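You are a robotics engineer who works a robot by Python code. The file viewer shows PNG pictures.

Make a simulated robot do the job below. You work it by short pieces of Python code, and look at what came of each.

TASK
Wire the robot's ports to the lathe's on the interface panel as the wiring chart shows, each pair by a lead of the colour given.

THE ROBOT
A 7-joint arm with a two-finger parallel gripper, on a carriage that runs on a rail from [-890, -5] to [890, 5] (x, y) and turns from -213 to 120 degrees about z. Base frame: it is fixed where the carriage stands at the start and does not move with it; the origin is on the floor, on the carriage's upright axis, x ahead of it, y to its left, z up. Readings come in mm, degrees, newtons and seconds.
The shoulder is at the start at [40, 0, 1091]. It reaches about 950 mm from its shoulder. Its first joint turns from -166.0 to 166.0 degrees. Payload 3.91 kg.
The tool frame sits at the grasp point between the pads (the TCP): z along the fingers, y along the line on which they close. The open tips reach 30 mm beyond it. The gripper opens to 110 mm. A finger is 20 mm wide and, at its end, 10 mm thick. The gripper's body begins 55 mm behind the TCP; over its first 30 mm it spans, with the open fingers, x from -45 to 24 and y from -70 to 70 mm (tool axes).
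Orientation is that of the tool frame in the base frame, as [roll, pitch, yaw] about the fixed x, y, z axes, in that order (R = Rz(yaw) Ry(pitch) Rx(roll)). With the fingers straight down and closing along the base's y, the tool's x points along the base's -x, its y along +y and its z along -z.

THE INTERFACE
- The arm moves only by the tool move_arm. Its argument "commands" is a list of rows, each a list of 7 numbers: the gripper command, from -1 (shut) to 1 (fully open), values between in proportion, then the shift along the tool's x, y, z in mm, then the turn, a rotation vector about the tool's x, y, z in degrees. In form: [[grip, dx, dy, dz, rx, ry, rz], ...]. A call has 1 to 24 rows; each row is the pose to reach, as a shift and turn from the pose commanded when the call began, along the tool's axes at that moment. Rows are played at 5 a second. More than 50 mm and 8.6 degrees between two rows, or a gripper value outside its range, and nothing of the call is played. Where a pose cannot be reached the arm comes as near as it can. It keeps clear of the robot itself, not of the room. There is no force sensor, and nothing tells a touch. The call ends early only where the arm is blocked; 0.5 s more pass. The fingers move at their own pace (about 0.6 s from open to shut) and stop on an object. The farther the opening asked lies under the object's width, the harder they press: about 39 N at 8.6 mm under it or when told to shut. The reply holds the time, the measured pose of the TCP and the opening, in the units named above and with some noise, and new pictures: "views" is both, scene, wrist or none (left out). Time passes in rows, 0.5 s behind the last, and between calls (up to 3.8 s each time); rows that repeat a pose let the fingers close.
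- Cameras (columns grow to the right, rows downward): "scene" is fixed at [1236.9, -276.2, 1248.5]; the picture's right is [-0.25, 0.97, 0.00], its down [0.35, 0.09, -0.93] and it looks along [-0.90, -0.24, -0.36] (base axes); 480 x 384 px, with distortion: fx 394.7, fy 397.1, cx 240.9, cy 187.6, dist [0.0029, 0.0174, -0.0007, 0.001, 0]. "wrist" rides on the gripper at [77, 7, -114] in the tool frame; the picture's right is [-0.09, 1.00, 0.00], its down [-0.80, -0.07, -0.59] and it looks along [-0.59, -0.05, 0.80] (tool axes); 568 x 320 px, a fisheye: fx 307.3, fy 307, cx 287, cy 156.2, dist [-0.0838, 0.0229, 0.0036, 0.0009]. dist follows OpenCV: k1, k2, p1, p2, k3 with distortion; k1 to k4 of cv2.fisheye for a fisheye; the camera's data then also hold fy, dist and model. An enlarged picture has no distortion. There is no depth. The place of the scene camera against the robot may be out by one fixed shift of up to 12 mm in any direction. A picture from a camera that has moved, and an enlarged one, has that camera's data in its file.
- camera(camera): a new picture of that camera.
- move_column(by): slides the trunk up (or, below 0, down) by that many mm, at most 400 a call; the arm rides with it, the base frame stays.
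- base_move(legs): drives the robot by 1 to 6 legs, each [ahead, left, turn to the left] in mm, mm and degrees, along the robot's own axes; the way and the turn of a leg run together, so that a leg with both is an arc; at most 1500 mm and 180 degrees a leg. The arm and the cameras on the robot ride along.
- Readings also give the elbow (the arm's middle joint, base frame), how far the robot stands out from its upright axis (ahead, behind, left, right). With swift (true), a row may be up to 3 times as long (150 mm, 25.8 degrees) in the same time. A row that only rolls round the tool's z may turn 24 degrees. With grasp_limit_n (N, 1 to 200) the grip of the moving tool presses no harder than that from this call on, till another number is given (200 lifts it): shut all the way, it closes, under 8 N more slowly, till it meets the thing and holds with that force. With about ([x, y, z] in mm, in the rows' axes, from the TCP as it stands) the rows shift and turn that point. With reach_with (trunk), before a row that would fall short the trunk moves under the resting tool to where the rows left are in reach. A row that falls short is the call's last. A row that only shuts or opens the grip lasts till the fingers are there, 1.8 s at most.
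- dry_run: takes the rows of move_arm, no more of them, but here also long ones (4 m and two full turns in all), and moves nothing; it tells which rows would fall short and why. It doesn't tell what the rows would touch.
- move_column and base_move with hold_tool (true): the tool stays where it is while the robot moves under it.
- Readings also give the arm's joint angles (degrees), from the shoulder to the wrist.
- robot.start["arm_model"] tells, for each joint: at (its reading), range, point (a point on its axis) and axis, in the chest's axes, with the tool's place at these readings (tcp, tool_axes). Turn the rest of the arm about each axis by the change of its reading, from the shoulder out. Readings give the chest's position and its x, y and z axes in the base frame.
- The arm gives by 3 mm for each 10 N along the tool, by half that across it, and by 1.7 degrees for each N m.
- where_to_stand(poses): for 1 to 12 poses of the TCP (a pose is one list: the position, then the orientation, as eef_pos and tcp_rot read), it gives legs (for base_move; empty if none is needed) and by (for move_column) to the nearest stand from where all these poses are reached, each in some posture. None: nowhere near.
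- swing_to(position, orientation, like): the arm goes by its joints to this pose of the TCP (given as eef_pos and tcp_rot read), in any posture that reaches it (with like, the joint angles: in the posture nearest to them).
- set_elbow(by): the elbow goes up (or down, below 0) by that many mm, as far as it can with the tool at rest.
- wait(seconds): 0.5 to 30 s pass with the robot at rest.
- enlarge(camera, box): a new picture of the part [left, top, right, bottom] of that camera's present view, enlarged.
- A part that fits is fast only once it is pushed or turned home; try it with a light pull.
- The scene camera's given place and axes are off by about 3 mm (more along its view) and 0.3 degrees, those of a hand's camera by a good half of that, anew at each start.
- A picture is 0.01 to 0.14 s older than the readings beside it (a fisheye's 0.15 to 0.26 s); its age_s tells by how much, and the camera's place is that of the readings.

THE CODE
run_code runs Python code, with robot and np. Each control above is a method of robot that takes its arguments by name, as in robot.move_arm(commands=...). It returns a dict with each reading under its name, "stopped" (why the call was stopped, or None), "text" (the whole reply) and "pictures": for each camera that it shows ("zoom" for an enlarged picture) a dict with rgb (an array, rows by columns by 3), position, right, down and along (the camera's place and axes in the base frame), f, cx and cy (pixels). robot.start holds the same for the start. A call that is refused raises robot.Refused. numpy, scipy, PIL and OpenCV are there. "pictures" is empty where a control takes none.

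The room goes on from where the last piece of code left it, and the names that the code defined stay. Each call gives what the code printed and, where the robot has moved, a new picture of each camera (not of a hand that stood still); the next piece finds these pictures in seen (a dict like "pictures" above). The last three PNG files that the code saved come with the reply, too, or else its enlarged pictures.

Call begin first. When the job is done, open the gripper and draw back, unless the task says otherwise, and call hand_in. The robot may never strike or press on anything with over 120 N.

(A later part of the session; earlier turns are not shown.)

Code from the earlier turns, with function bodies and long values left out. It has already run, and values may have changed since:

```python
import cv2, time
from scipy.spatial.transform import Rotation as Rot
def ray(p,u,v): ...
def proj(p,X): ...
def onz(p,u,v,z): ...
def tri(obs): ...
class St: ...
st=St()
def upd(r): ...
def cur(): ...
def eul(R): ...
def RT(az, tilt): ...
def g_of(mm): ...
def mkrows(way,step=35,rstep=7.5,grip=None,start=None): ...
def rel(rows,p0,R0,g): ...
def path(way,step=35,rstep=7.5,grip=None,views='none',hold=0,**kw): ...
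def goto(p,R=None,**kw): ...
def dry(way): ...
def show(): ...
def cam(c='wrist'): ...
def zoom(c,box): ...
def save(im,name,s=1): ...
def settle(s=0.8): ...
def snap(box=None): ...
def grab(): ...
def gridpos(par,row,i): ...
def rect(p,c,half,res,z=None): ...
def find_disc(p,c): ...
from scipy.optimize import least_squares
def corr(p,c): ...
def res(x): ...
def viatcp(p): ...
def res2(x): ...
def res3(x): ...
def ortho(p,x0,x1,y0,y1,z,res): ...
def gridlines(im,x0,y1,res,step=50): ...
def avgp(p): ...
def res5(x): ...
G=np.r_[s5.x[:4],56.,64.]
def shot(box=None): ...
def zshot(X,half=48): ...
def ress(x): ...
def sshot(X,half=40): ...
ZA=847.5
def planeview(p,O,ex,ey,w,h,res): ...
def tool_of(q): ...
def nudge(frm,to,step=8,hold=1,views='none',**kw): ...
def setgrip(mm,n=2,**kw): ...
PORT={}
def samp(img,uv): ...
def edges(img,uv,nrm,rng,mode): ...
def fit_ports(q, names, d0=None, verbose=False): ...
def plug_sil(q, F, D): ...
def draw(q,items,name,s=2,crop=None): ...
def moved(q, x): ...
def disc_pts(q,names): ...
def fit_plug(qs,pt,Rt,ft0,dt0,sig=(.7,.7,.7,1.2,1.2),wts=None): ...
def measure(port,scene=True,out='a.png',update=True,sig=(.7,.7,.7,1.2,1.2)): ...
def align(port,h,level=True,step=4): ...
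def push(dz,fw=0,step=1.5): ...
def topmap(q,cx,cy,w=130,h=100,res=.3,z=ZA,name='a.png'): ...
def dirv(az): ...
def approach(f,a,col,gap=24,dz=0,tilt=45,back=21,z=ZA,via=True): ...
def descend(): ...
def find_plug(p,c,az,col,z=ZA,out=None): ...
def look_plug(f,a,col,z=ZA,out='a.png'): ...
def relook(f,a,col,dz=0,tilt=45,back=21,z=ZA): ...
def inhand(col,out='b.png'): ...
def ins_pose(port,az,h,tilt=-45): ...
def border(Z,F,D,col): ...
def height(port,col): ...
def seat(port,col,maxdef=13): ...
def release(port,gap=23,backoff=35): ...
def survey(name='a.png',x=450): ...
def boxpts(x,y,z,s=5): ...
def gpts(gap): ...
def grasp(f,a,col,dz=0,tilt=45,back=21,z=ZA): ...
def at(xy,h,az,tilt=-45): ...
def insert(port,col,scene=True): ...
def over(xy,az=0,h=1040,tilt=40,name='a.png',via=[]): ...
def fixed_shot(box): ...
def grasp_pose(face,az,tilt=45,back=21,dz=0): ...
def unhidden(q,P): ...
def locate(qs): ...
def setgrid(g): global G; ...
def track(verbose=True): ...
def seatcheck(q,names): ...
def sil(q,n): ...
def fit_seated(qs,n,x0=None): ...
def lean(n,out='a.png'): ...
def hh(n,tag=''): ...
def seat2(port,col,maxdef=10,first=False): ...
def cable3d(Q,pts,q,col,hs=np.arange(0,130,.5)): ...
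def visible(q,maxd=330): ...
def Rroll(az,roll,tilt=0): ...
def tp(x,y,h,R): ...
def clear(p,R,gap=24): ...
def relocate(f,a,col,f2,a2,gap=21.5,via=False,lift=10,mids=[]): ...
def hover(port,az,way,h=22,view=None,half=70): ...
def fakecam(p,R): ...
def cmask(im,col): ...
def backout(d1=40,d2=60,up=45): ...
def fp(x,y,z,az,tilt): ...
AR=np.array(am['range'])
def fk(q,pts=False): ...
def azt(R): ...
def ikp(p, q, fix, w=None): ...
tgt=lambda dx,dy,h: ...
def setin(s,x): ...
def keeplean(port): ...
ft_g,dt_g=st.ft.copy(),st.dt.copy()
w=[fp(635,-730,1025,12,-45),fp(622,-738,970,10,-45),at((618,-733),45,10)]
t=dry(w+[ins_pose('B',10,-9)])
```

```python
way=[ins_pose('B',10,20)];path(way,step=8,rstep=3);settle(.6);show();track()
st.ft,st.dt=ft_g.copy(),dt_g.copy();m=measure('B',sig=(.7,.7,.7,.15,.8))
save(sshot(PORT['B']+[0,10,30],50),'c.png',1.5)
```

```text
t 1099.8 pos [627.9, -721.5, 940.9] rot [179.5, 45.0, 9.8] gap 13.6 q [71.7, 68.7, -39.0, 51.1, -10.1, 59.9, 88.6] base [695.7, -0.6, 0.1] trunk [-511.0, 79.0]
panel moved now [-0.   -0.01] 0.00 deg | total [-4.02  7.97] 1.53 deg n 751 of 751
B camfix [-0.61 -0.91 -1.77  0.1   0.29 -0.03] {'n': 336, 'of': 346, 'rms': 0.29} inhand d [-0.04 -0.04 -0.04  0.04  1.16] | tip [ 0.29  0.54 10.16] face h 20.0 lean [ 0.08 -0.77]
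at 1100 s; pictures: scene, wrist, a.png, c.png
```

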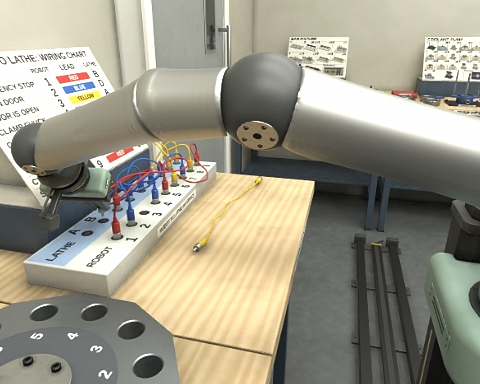

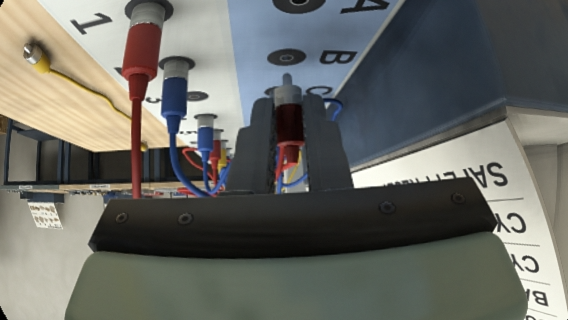

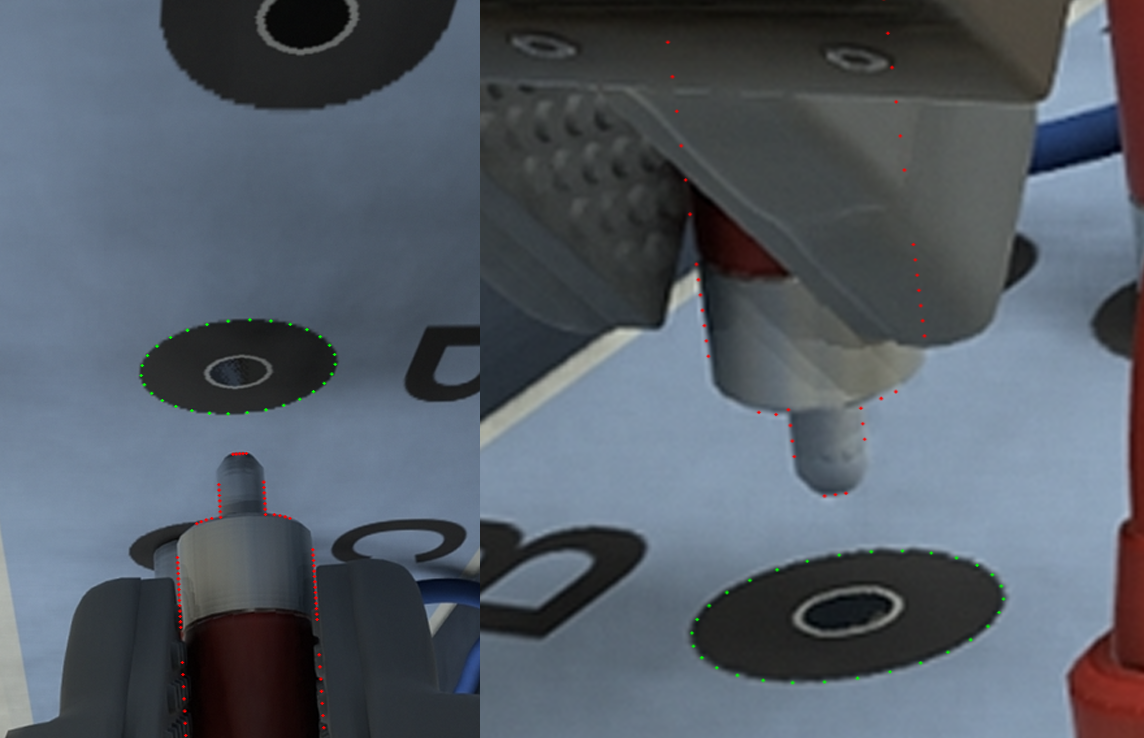

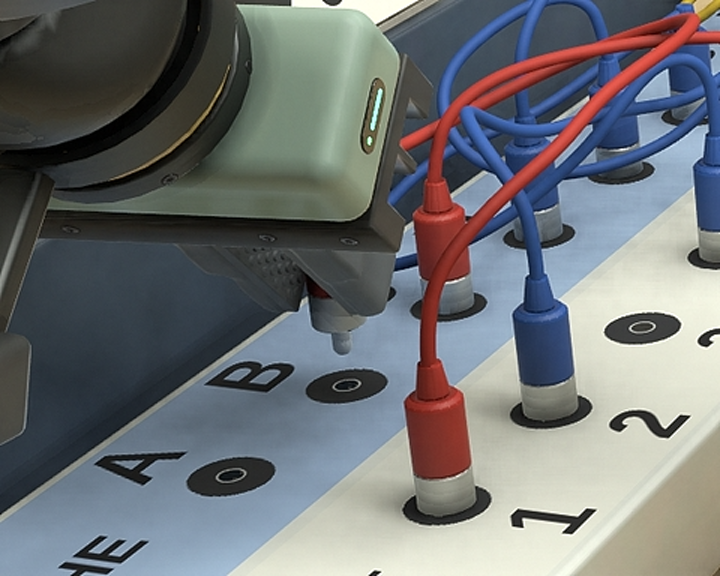

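```python
def insert2(port,col):
    align(port,12.5);m=measure(port,out='b.png',update=False,sig=(.3,.3,.3,.1,.1))
    F=m['pt']+m['Rt']@st.ft-PORT[port];print('face',F)
    if np.hypot(*F[:2])>.7: align(port,12.5,level=False);m=measure(port,out='b.png',update=False,sig=(.3,.3,.3,.1,.1))
    return seat(port,col)
ok=insert2('B','r');print(ok);show();save(st.Z,'a.png')
save(sshot(PORT['B']+[0,10,30],50),'c.png',1.5)
```

```text
B camfix [-0.4   0.06 -0.63  0.1   0.25 -0.01] {'n': 364, 'of': 373, 'rms': 0.3} inhand d [ 0.05  0.06  0.04  0.02 -0.02] | tip [-0.17  0.66  2.63] face h 12.4 lean [-0.15  0.26]
face [-0.21  0.66 12.48]
 cmd 5.5 hand [-0.17 -0.12  7.19] slip 0.00 plug h 7.19
 cmd 2.5 hand [-0.11 -0.14  5.69] slip 0.00 plug h 5.69
 cmd -0.5 hand [-0.1  -0.13  4.76] slip 0.00 plug h 4.76
 cmd -3.5 hand [-0.14 -0.08  1.29] slip 0.00 plug h 1.29
 cmd -6.5 hand [-0.13 -0.06  0.13] slip 0.00 plug h 0.13
 cmd -8.5 hand [-0.14 -0.06  0.11] slip 0.00 plug h 0.11
 light pull: plug h 0.11
panel moved now [-0. -0.] -0.00 deg | total [-4.02  7.97] 1.52 deg n 726 of 726
True
t 1114.5 pos [628.2, -722.3, 919.6] rot [-179.1, 45.3, 10.7] gap 13.6 q [72.2, 71.0, -38.9, 49.5, -9.9, 60.2, 89.0] base [695.7, -0.6, 0.1] trunk [-511.0, 79.0]
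at 1115 s; pictures: scene, wrist, b.png, a.png, c.png
```

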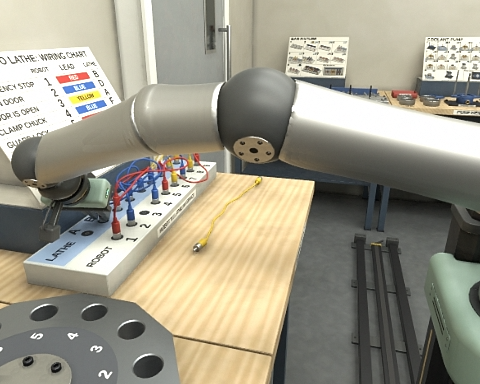

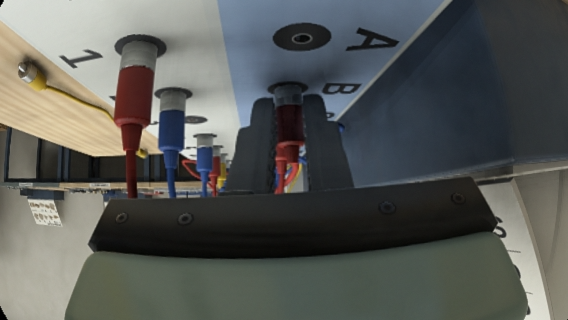

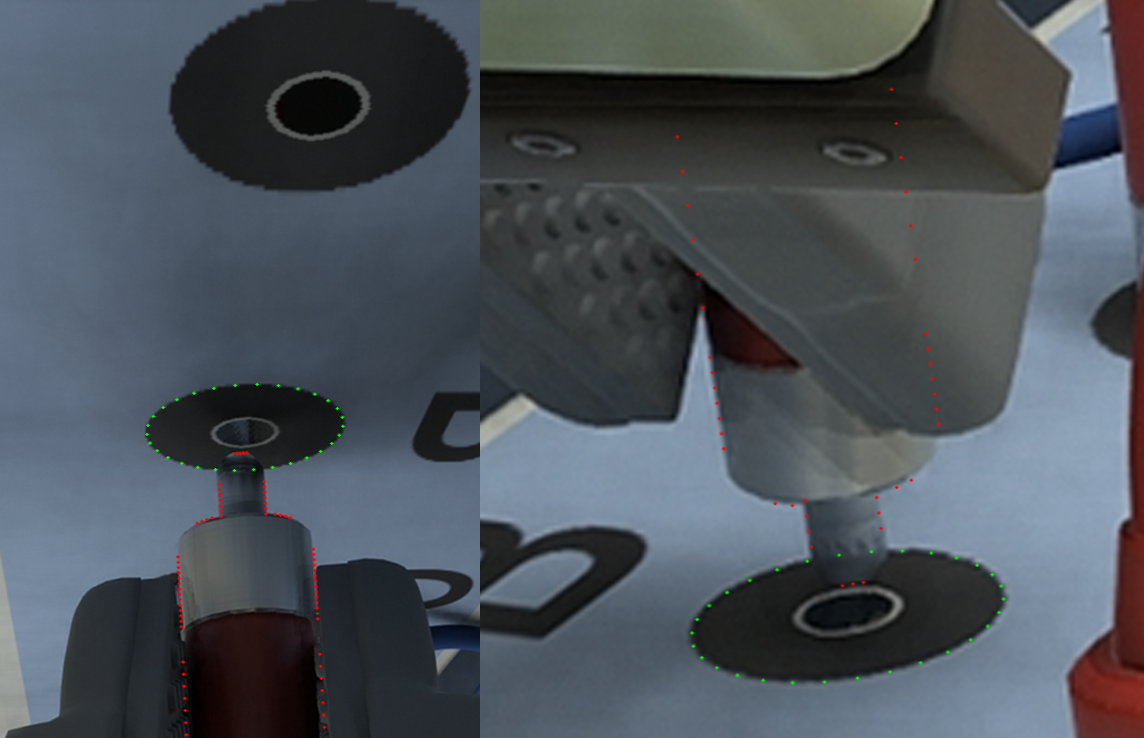

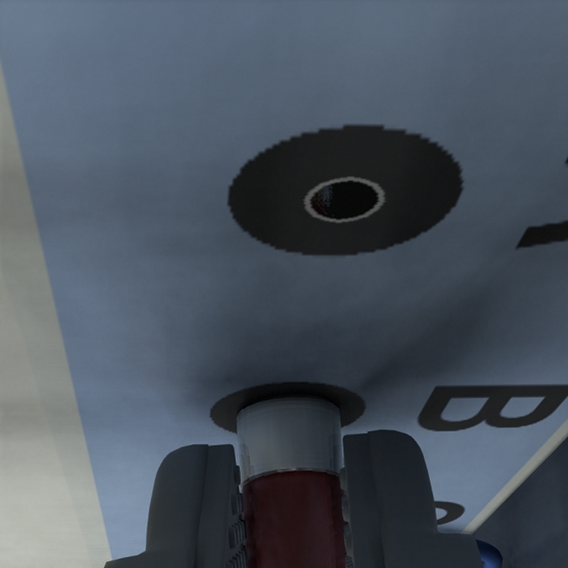

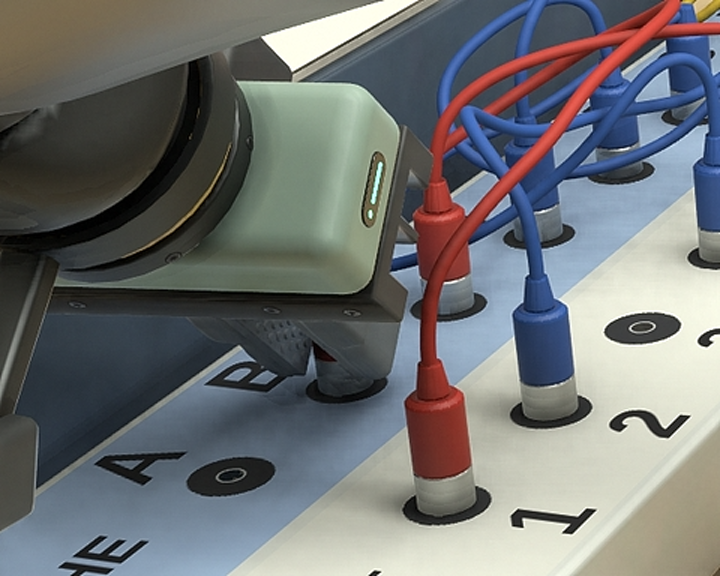

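```python
setgrip(22,n=3);p,R=cur()
goto(p-R[:,2]*40+[0,0,3],R,step=7)
goto(p-R[:,2]*60+[0,0,85],R,step=12);settle(.5);show()
save(sshot(PORT['2']+[-20,10,50],70),'c.png',1.5)
upd(robot.move_column(by=30,hold_tool=True))
goto(np.array([660,-640,1075]),R,step=15)
upd(robot.base_move(legs=[[-190,0,0]],hold_tool=True));show()
w=[(np.array([600,-650,1085]),RT(5,0)),(np.array([525,-670,1055]),RT(0,42))]
t=dry(w);print(t);assert t.startswith('every')
path(w,step=20,rstep=6,grip=g_of(110));settle(.6);show()
Q=shot([180,0,400,200]);topmap(Q,590,-680,z=G[2],name='a.png');save(Q['rgb'],'b.png',1.5)
q=sshot(PORT['2']+[-20,10,50],70);save(q,'c.png',1.5)
```

```text
t 1120.2 pos [668.7, -716.9, 1046.2] rot [-179.1, 44.7, 10.7] gap 22.9 q [69.7, 62.5, -39.9, 44.8, -10.0, 72.4, 83.7] base [695.7, -0.6, 0.1] trunk [-511.0, 79.0]
t 1127.7 pos [662.2, -640.3, 1075.3] rot [-179.1, 44.7, 10.7] gap 22.9 q [48.5, 57.0, -41.9, 58.2, -10.8, 77.5, 96.5] base [506.2, 2.0, 0.0] trunk [-540.0, 50.0]
every row is in reach
t 1131.9 pos [525.2, -670.0, 1054.4] rot [-180.0, -41.9, -0.1] gap 109.4 q [99.7, 56.1, -8.2, 51.1, 47.0, 88.0, 66.8] base [506.1, 2.0, 0.0] trunk [-540.0, 50.0]
at 1132 s; pictures: scene, wrist, a.png, b.png, c.png
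```

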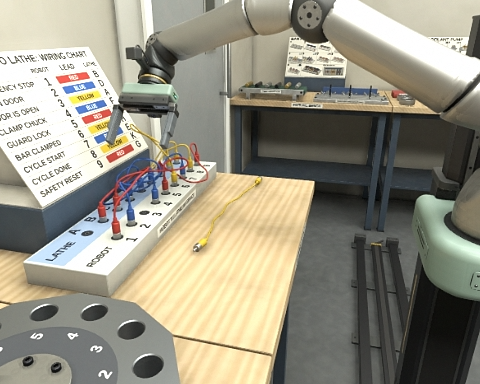

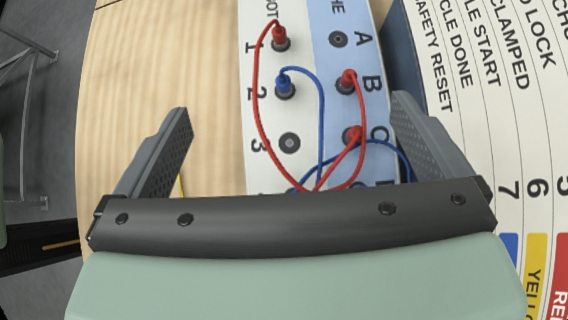

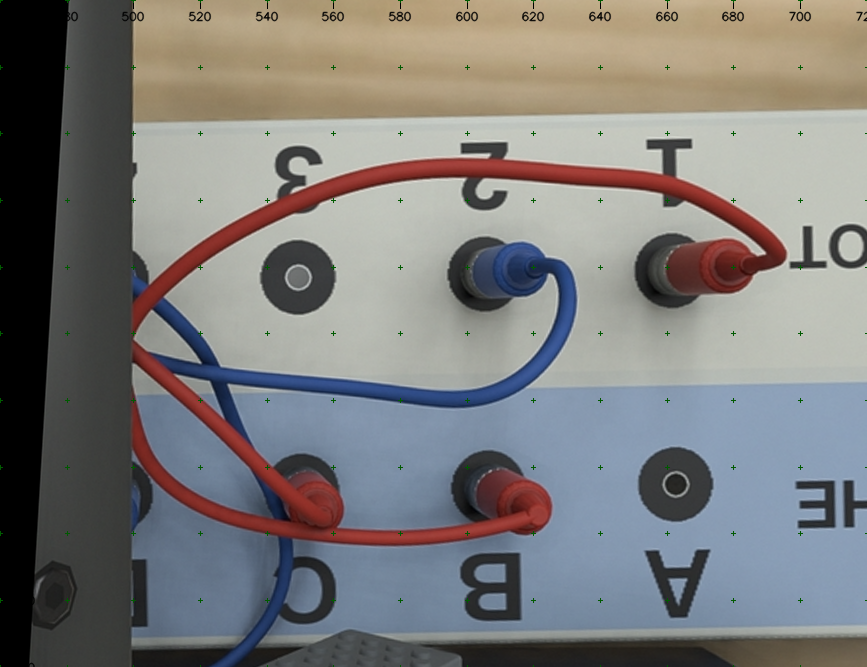

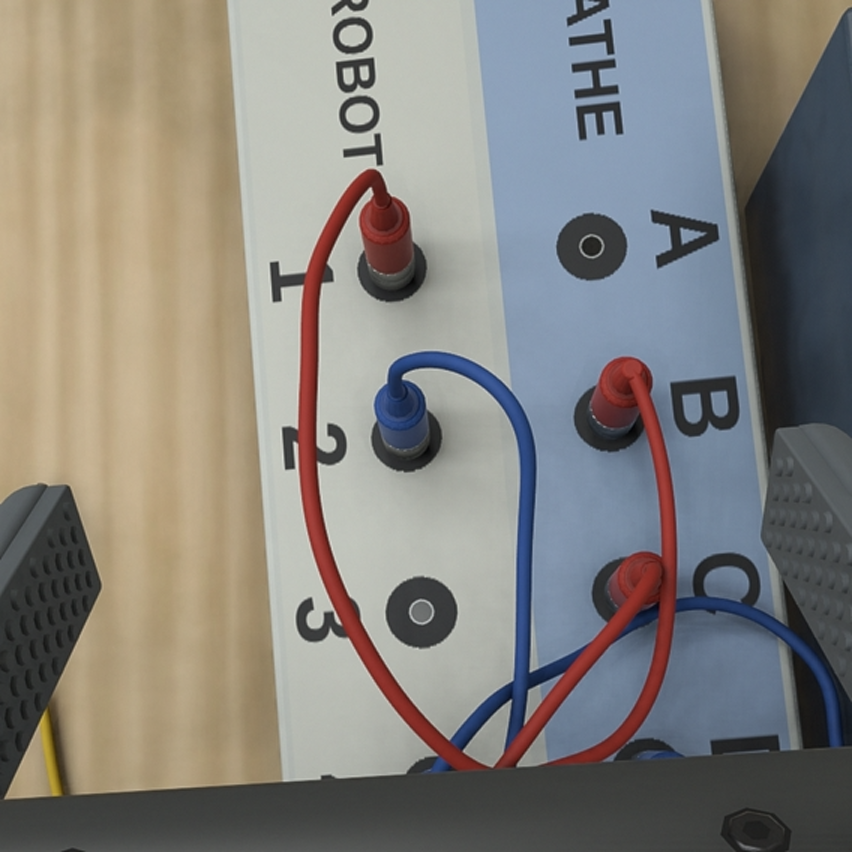

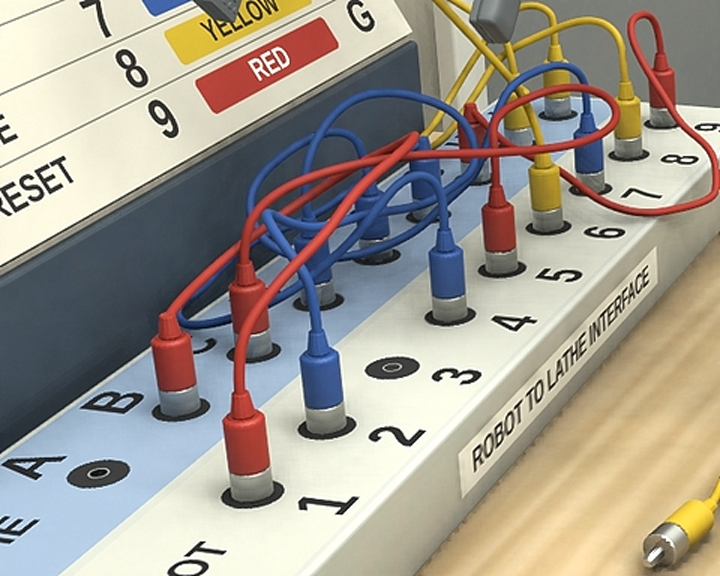

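```python
s=1/1.5
print('1-B');cable3d(Q,[(np.array(p)*s).round() for p in [(312,300),(307,450),(340,590),(400,700)]],q,'r')
p,R=cur()
Q=over((580,-522),-12,h=1010,tilt=45,via=[(p+[0,100,0],R)]);show()
r=find_plug(Q,[580,-521],-15,'y');print(r)
print(clear(*grasp_pose(r[0],r[1])),dry([grasp_pose(r[0],r[1])]))
```

```text
1-B
(np.float64(208.0), np.float64(200.0)) [[610.0, -647.0, 90.0], [603.0, -649.0, 106.0]]
(np.float64(205.0), np.float64(300.0)) [[572.0, -646.0, 102.0]]
(np.float64(227.0), np.float64(393.0)) [[543.0, -650.0, 93.0], [542.0, -651.0, 98.0]]
(np.float64(267.0), np.float64(467.0)) [[518.0, -661.0, 84.0], [518.0, -661.0, 92.0]]
t 1134.1 pos [531.0, -511.5, 1010.4] rot [-180.0, -44.9, -11.9] gap 109.4 q [101.1, 33.0, -8.8, 104.5, 56.6, 65.2, 47.4] base [506.1, 2.0, 0.0] trunk [-540.0, 50.0]
(array([ 601.58, -526.08,  847.5 ]), np.float64(-8.268982613076417), np.float64(0.708864562425456))
{'panel': 47.9, 'stand': 235.2, 'plugs': {}} every row is in reach
at 1134 s; pictures: scene, wrist, a.png
```

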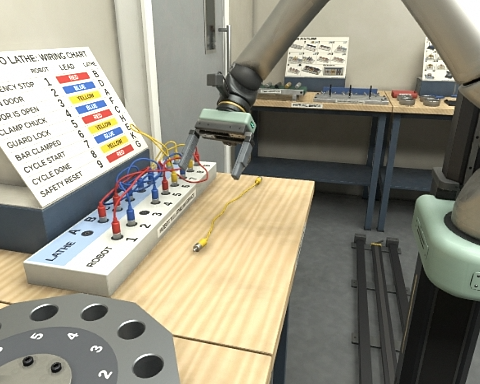

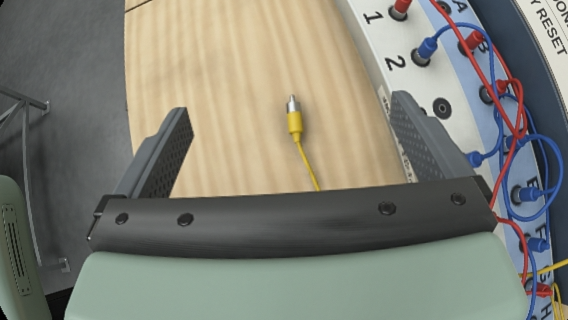

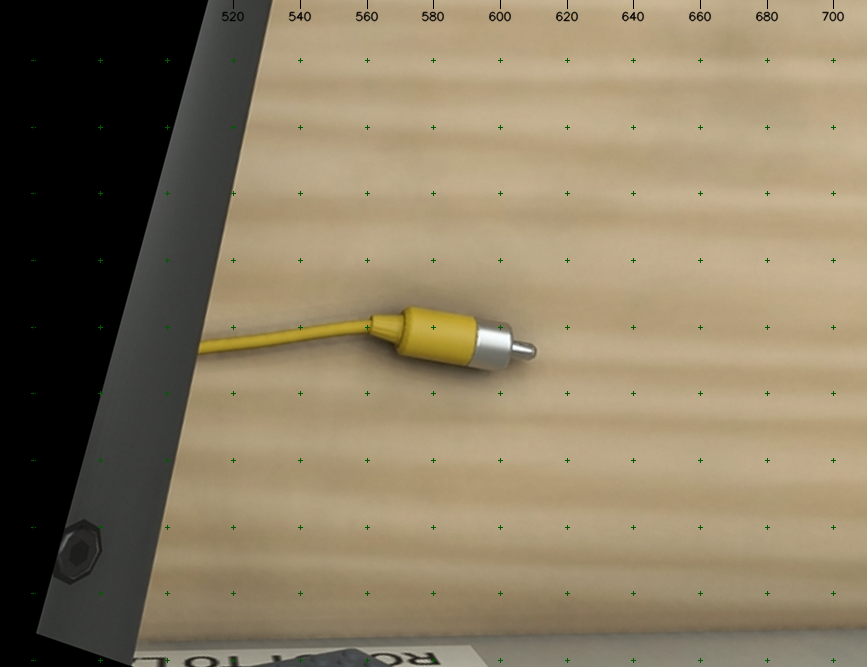

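```python
f,a=approach(r[0],r[1],'y',gap=24,via=False)
grasp(f,a,'y');show();ft_g,dt_g=st.ft.copy(),st.dt.copy()
```

```text
plug [ 601.45 -525.95  847.5 ] az -9.5 w 0.89 err [-0.24  0.56  9.27]
at grasp err [-0.32 -1.09 -0.06]
plug [ 601.09 -526.57  847.5 ] az -9.7 w 0.89 err [ 0.01 -0.63 -0.06]
inhand s -0.5 fit [ 0.08  0.02 -0.2   0.25  0.07] gap 13.3
t 1142.3 pos [566.1, -520.8, 913.9] rot [-179.7, -45.2, -9.8] gap 13.3 q [100.2, 43.9, -4.7, 103.9, 61.8, 57.8, 39.1] base [506.1, 2.0, 0.0] trunk [-540.0, 50.0]
at 1142 s; pictures: scene, wrist, a.png, b.png
```

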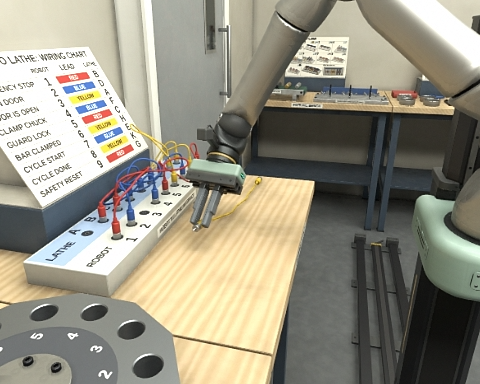

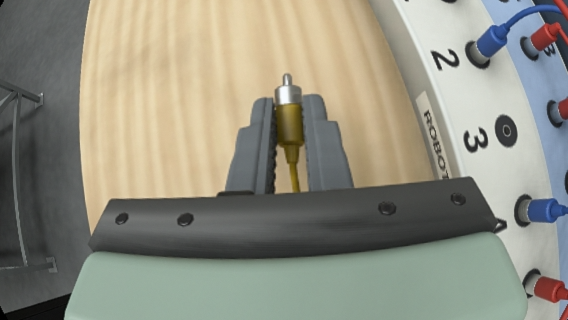

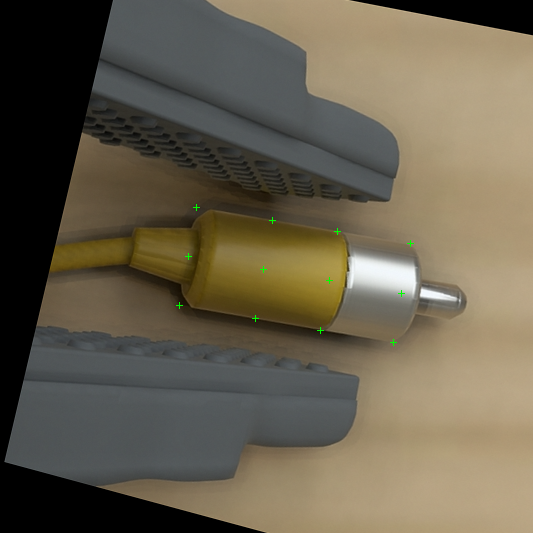

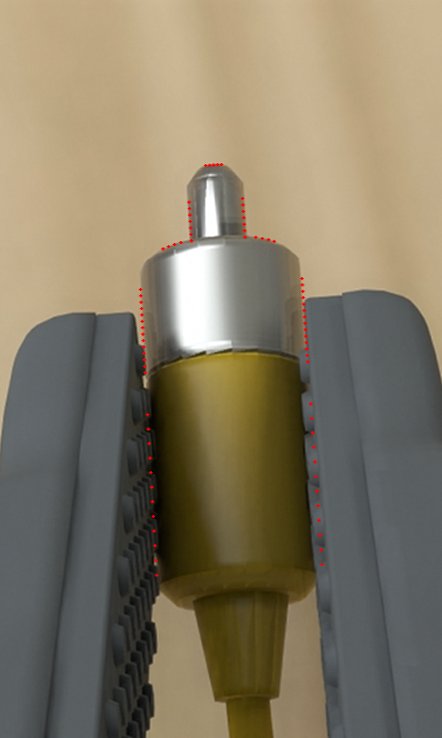

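```python
w=[fp(660,-505,900,-4,45),fp(735,-485,905,0,45)]
t=dry(w);print(t);assert t.startswith('every')
path(w,step=12,rstep=3);settle(.5)
upd(robot.base_move(legs=[[50,0,0]],hold_tool=True));show()
w=[fp(690,-500,945,10,15),fp(640,-520,960,45,-20),fp(590,-550,955,80,-45),at((552,-598),45,100)]
t=dry(w+[ins_pose('3',100,13),ins_pose('3',100,-9)]);print(t,[clear(*x) for x in w],[(az,clear(*ins_pose('3',az,0))) for az in (80,90,100,110)]);assert t.startswith('every')
path(w,step=12,rstep=4);settle(.5);show()
save(sshot(np.array([480,-580,890]),100),'c.png',1.5)
```

```text
every row is in reach
t 1147.4 pos [699.5, -484.0, 925.4] rot [-179.8, -44.7, 0.1] gap 13.3 q [93.8, 39.9, -0.9, 109.4, 60.1, 54.9, 38.5] base [553.2, 3.8, -0.1] trunk [-540.0, 50.0]
every row is in reach [{'panel': 108.6, 'stand': 252.8, 'plugs': {}}, {'panel': 112.7, 'stand': 262.9, 'plugs': {}}, {'panel': 101.3, 'stand': 248.1, 'plugs': {}}, {'panel': 55.0, 'stand': 199.4, 'plugs': {}}] [(80, {'panel': 6.1, 'stand': 134.1, 'plugs': {'2': 22.1}}), (90, {'panel': 6.1, 'stand': 137.7, 'plugs': {}}), (100, {'panel': 6.1, 'stand': 133.9, 'plugs': {'4': 21.6}}), (110, {'panel': 6.1, 'stand': 130.4, 'plugs': {'4': 19.0}})]
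t 1156.2 pos [548.2, -577.4, 966.3] rot [180.0, 44.9, 99.9] gap 13.3 q [74.7, 34.3, -29.7, 118.6, -58.9, -30.0, 53.0] base [553.1, 3.8, -0.1] trunk [-540.0, 50.0]
at 1156 s; pictures: scene, wrist, c.png
```

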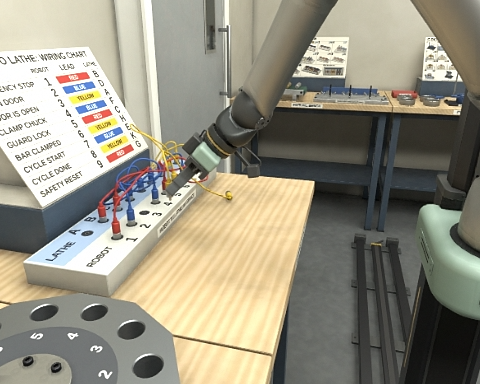

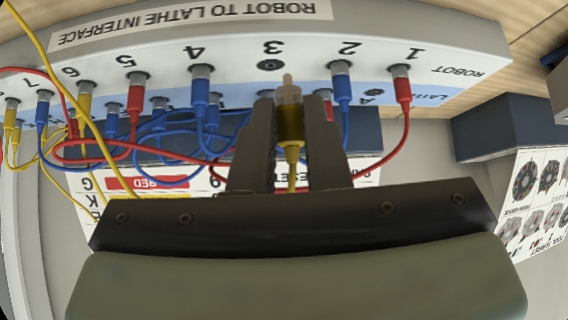

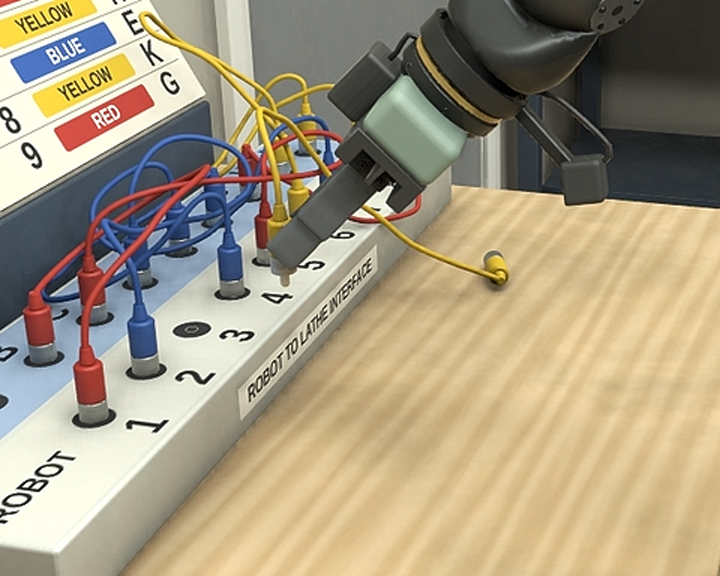

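```python
q=sshot(np.array([340,-540,860]),40);save(q,'b.png',1.5)
m_=cmask(q['rgb'],'y');m_=cv2.morphologyEx(m_,cv2.MORPH_OPEN,np.ones((21,21),np.uint8));ys,xs=np.nonzero(m_);sel=ys>150;cb=onz(q,xs[sel].mean(),ys[sel].mean(),ZA);print(cb)
q=sshot(np.array([480,-620,960]),60);save(q,'c.png',1.5)
```

```text
[ 326.07 -539.29  847.5 ]
at 1156 s; pictures: b.png, c.png
```

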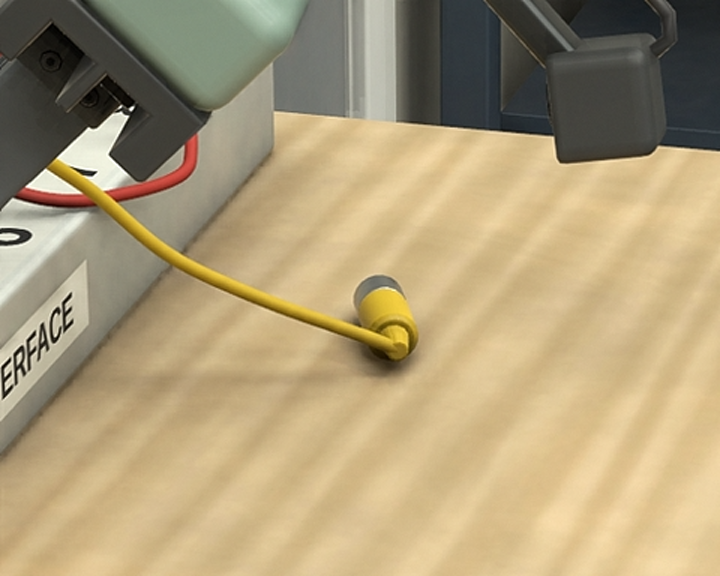

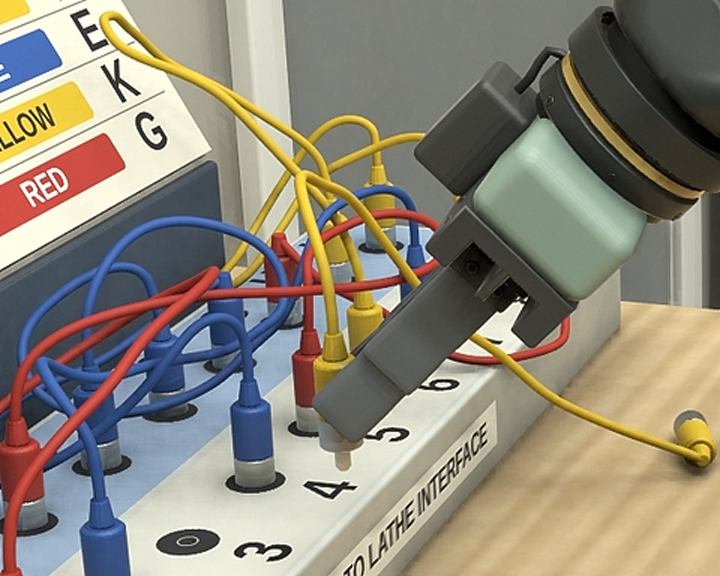

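```python
def freeY(c=(330,-540)):
    q=sshot(np.array([c[0],c[1],850]),45)
    m_=cmask(q['rgb'],'y');m_=cv2.morphologyEx(m_,cv2.MORPH_OPEN,np.ones((19,19),np.uint8));n,lab,stt,cen=cv2.connectedComponentsWithStats(m_)
    P=[onz(q,u,v,ZA) for u,v in cen[1:]];P=[x for x in P if x[1]>-625]
    return q,P
for xy,h in [((551,-615),25),((550,-635),20)]:
    path([at(xy,h,100)],step=6,rstep=3);settle(1.0);q,P=freeY();print(xy,P)
show();save(q,'b.png',1.5);save(sshot(np.array([480,-620,930]),70),'c.png',1.5)
```

```text
(551, -615) [array([ 325.1 , -539.61,  847.5 ])]
(550, -635) [array([ 325.41, -539.62,  847.5 ])]
t 1160.8 pos [545.5, -613.5, 939.3] rot [179.9, 45.4, 99.8] gap 13.3 q [76.7, 41.0, -28.0, 111.7, -57.8, -30.8, 54.2] base [553.1, 3.8, -0.1] trunk [-540.0, 50.0]
at 1161 s; pictures: scene, wrist, b.png, c.png
```

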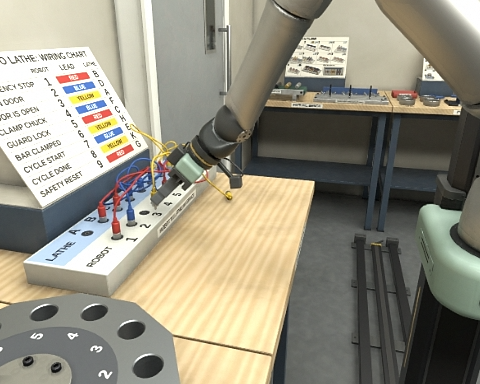

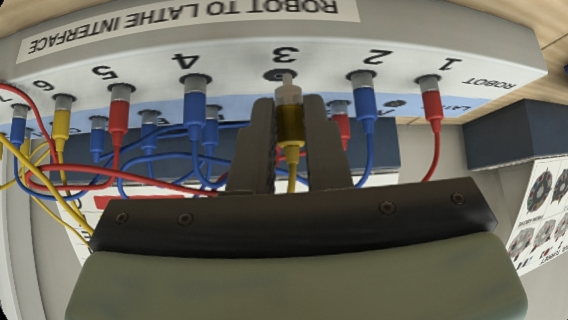

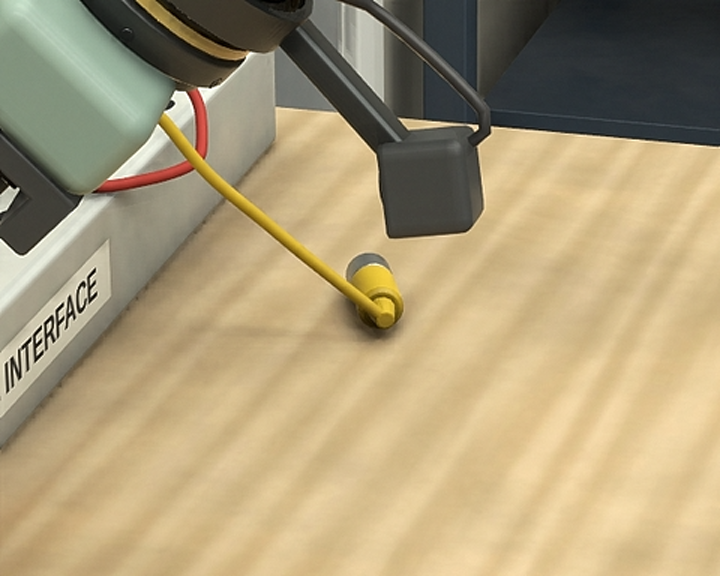

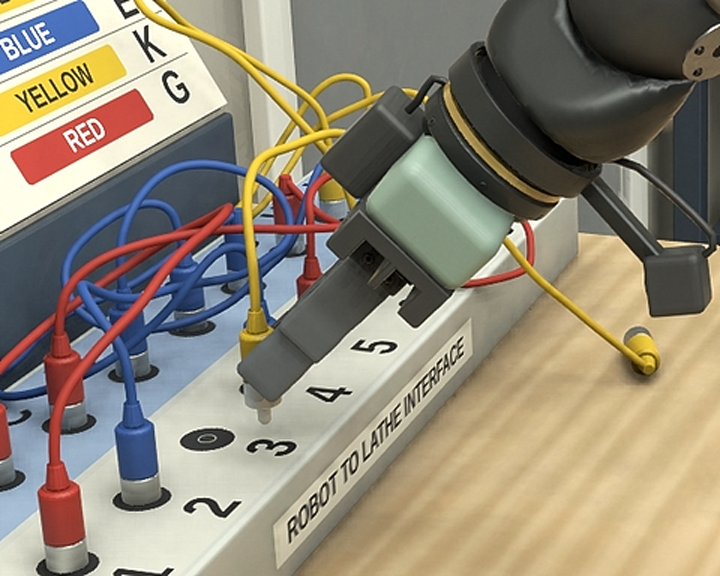

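```python
path([ins_pose('3',100,20)],step=6,rstep=3);settle(.8);show();track()
q,P=freeY();print(P)
st.ft,st.dt=ft_g.copy(),dt_g.copy();m=measure('3',sig=(1.,.7,.7,1.,1.))
save(sshot(np.array([500,-620,930]),70),'c.png',1.5)
```

```text
t 1162.9 pos [544.5, -642.4, 939.8] rot [180.0, 44.8, 99.8] gap 13.3 q [78.9, 43.1, -25.6, 105.4, -63.8, -27.9, 60.7] base [553.1, 3.8, -0.1] trunk [-540.0, 50.0]
panel moved now [-0.01 -0.03] 0.01 deg | total [-4.03  7.94] 1.54 deg n 583 of 587
[array([ 325.46, -539.63,  847.5 ])]
3 camfix [ 0.12 -0.61  0.05 -0.15 -0.03  0.05] {'n': 564, 'of': 570, 'rms': 0.22} inhand d [-0.52  0.03  0.22  0.22  0.13] | tip [ 0.07 -1.12 10.45] face h 20.3 lean [0.11 0.58]
at 1163 s; pictures: scene, wrist, a.png, c.png
```

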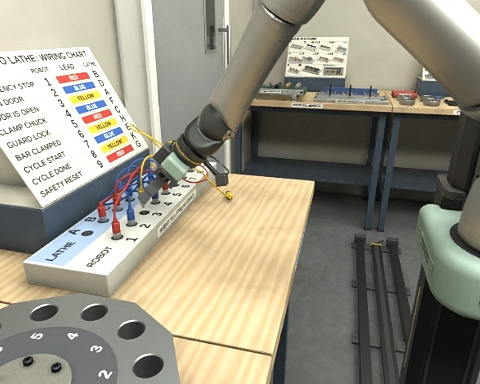

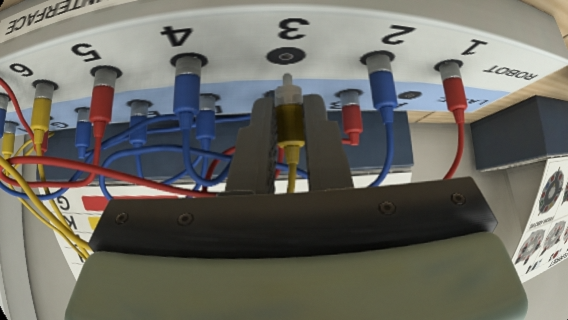

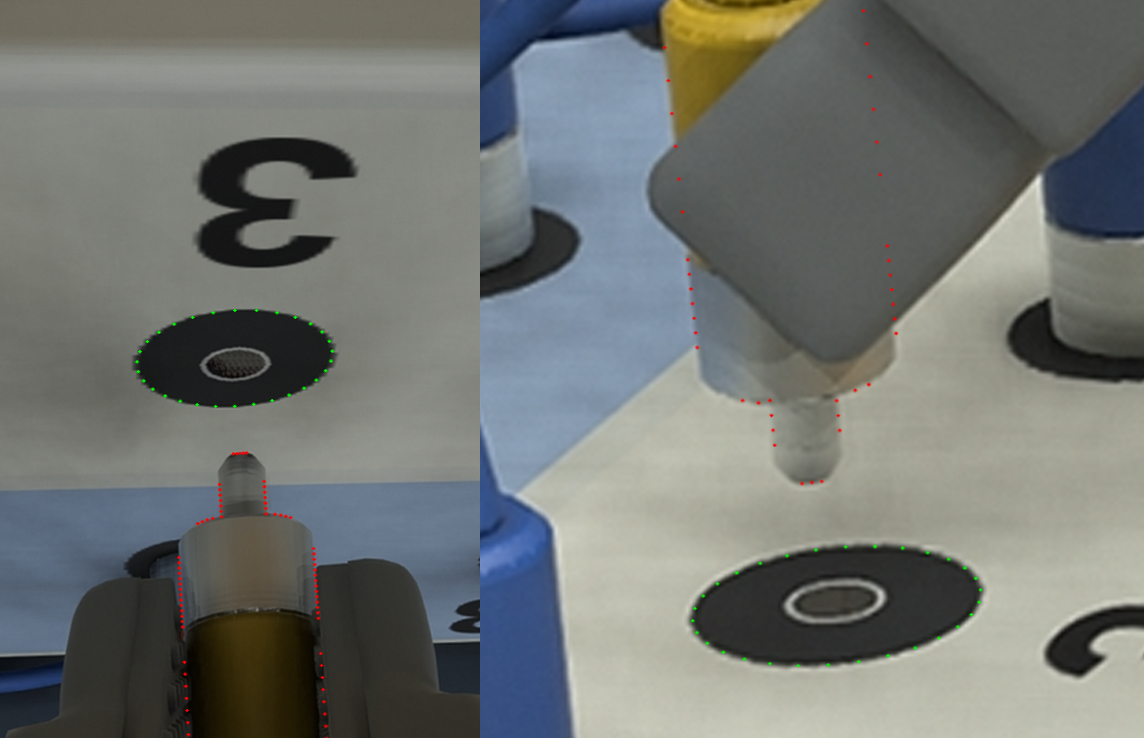

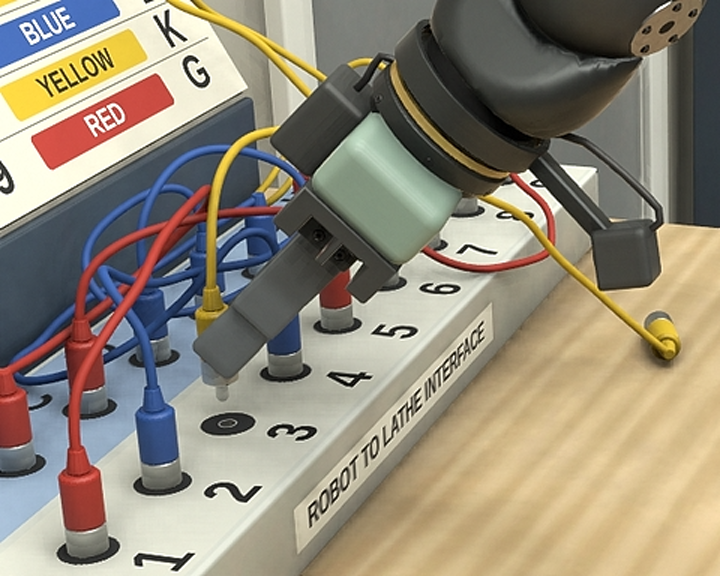

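```python
ok=insert2('3','y');print(ok);show();save(st.Z,'a.png')
q,P=freeY();print(P)
```

```text
3 camfix [-0.46 -1.11 -0.16 -0.11  0.05 -0.01] {'n': 532, 'of': 538, 'rms': 0.23} inhand d [-0.02  0.03  0.04 -0.   -0.  ] | tip [0.11 0.43 3.11] face h 12.9 lean [-0.25 -0.06]
face [ 0.12  0.45 12.95]
 cmd 5.5 hand [-0.01  0.07  7.02] slip 0.00 plug h 7.02
 cmd 2.5 hand [0.05 0.04 5.88] slip 0.00 plug h 5.88
 cmd -0.5 hand [0.04 0.07 4.79] slip 0.00 plug h 4.79
 cmd -3.5 hand [0.02 0.05 0.78] slip 0.00 plug h 0.78
 cmd -5.5 hand [ 0.03 -0.01  0.17] slip 0.00 plug h 0.17
 cmd -7.5 hand [0.01 0.01 0.16] slip 0.00 plug h 0.16
 light pull: plug h 0.19
panel moved now [-0.01  0.01] -0.00 deg | total [-4.04  7.95] 1.53 deg n 467 of 482
True
t 1177.4 pos [544.6, -641.3, 919.2] rot [-179.7, 45.3, 100.3] gap 13.3 q [77.4, 46.0, -27.6, 105.8, -58.2, -30.6, 56.6] base [553.1, 3.8, -0.1] trunk [-540.0, 50.0]
[array([ 329.89, -536.06,  847.5 ])]
at 1177 s; pictures: scene, wrist, b.png, a.png
```

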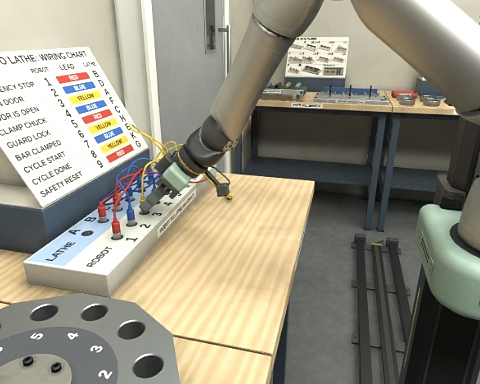

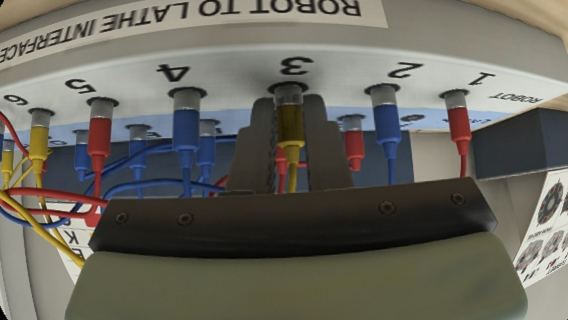

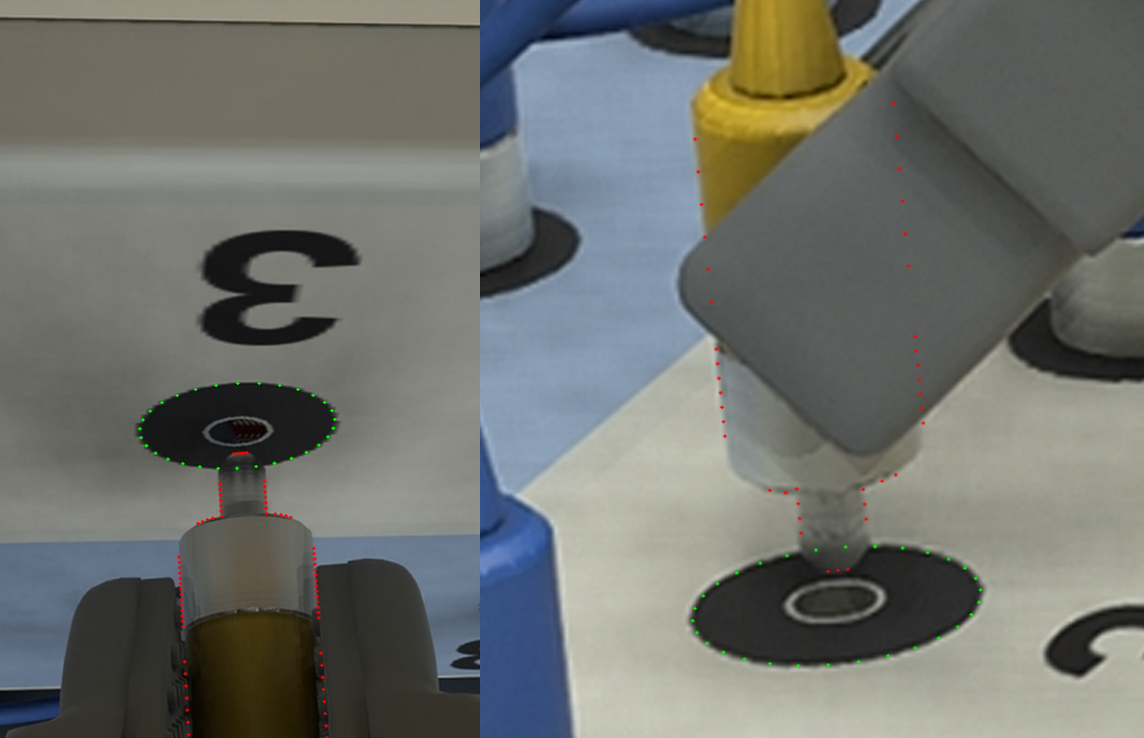

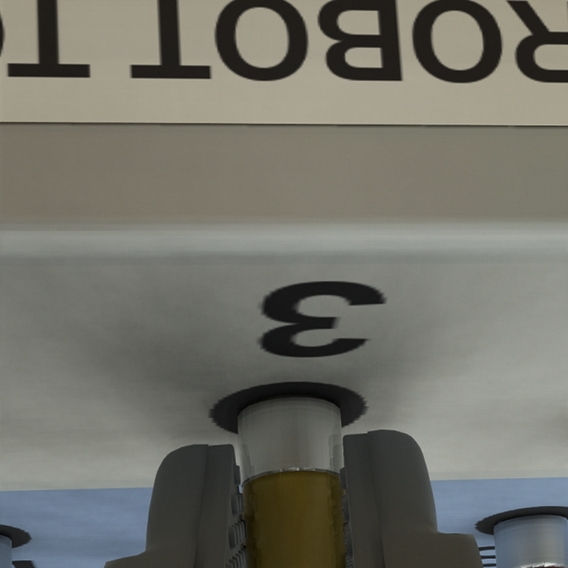

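```python
setgrip(22,n=3);p,R=cur()
goto(p-R[:,2]*40+[0,0,2],R,step=7)
goto(p-R[:,2]*40+[15,70,50],R,step=12)
goto(p-R[:,2]*40+[15,120,150],R,step=20);settle(.5);show()
q,P=freeY();print(P);save(q,'b.png',1.5);save(sshot(np.array([480,-600,930]),80),'c.png',1.5)
def ik(p,R,q0,wq=.03):
    q0=np.array(q0,float)
    def f(q):
        pp,RR=fk(q);return np.r_[pp-p,np.degrees(Rot.from_matrix(RR@R.T).as_rotvec())*3,wq*(q-q0)]
    s=least_squares(f,np.clip(q0,AR[:,0]+1,AR[:,1]-1),bounds=(AR[:,0],AR[:,1]));return s.x,np.abs(s.fun[:6]).max()
for nm,(pp,RR) in [('mid',(np.array([500,-470,1100]),RT(110,10))),('pick',grasp_pose([308,-548,ZA],205))]:
    qq,e=ik(pp,RR,[95,40,0,100,-30,70,-60]);print(nm,qq.round(),e)
```

```text
t 1184.2 pos [551.9, -493.6, 1097.0] rot [-179.6, 45.4, 100.3] gap 22.7 q [72.6, 6.9, -29.6, 128.9, -93.6, -17.9, 80.1] base [553.1, 3.8, -0.1] trunk [-540.0, 50.0]
[array([ 325.51, -539.6 ,  847.5 ])]
mid [ 97.  22.  -3.  95.  -4.  71. -28.] 0.009475122888643033
pick [ 105.   47.    1.  108. -101.   34.  -36.] 0.062268842357351466
at 1184 s; pictures: scene, wrist, b.png, c.png
```

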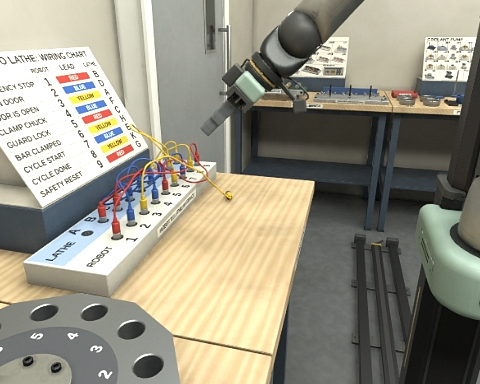

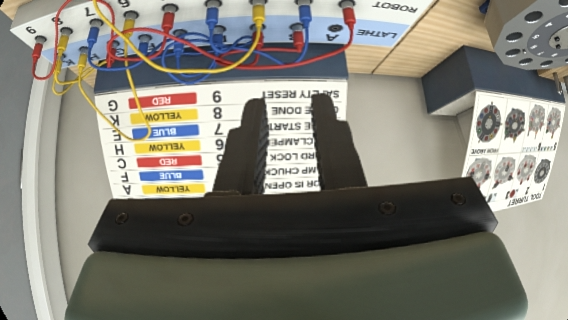

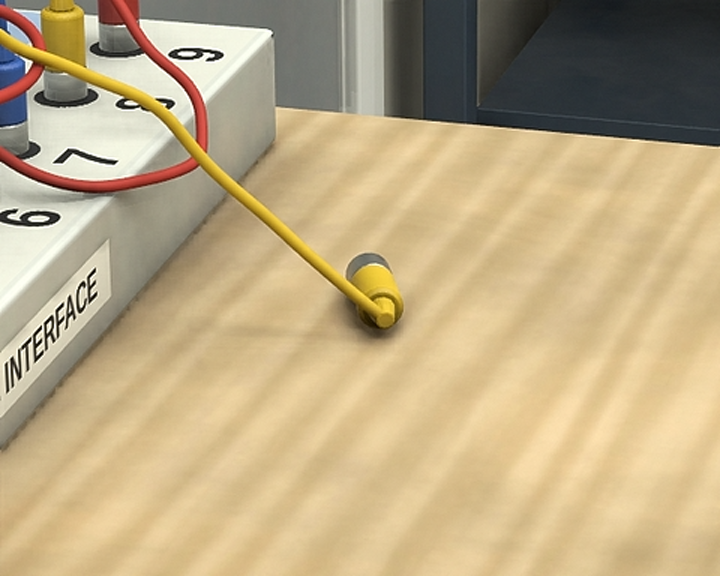

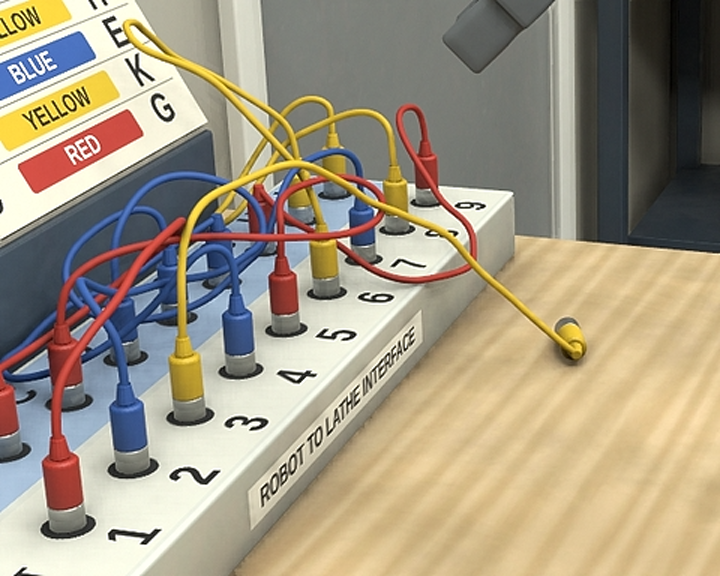

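```python
q0=np.array(st.r['joint angles'])
pm,Rm=np.array([500,-470,1120]),RT(110,5);qm,e=ik(pm,Rm,[95,22,-3,95,-4,65,-28]);print(qm.round(),e)
print(np.array([fk(q0+(qm-q0)*t)[0] for t in np.linspace(0,1,7)]).round())
rot=Rot.from_matrix(Rm).as_euler('xyz',degrees=True)
upd(robot.swing_to(position=pm.tolist(),orientation=rot.tolist(),like=qm.tolist()));settle(.5);show()
```

```text
[ 97.  18.  -4.  97.  -2.  69. -30.] 0.00173942323604736
[[ 554. -494. 1097.]
 [ 499. -528. 1120.]
 [ 452. -536. 1132.]
 [ 426. -525. 1132.]
 [ 426. -505. 1122.]
 [ 453. -485. 1115.]
 [ 500. -470. 1120.]]
t 1187.5 pos [500.0, -469.9, 1120.3] rot [-179.8, -5.2, 110.1] gap 22.7 q [96.6, 18.5, -4.4, 96.8, -1.6, 69.1, -30.3] base [553.1, 3.8, -0.1] trunk [-540.0, 50.0]
at 1187 s; pictures: scene, wrist
```

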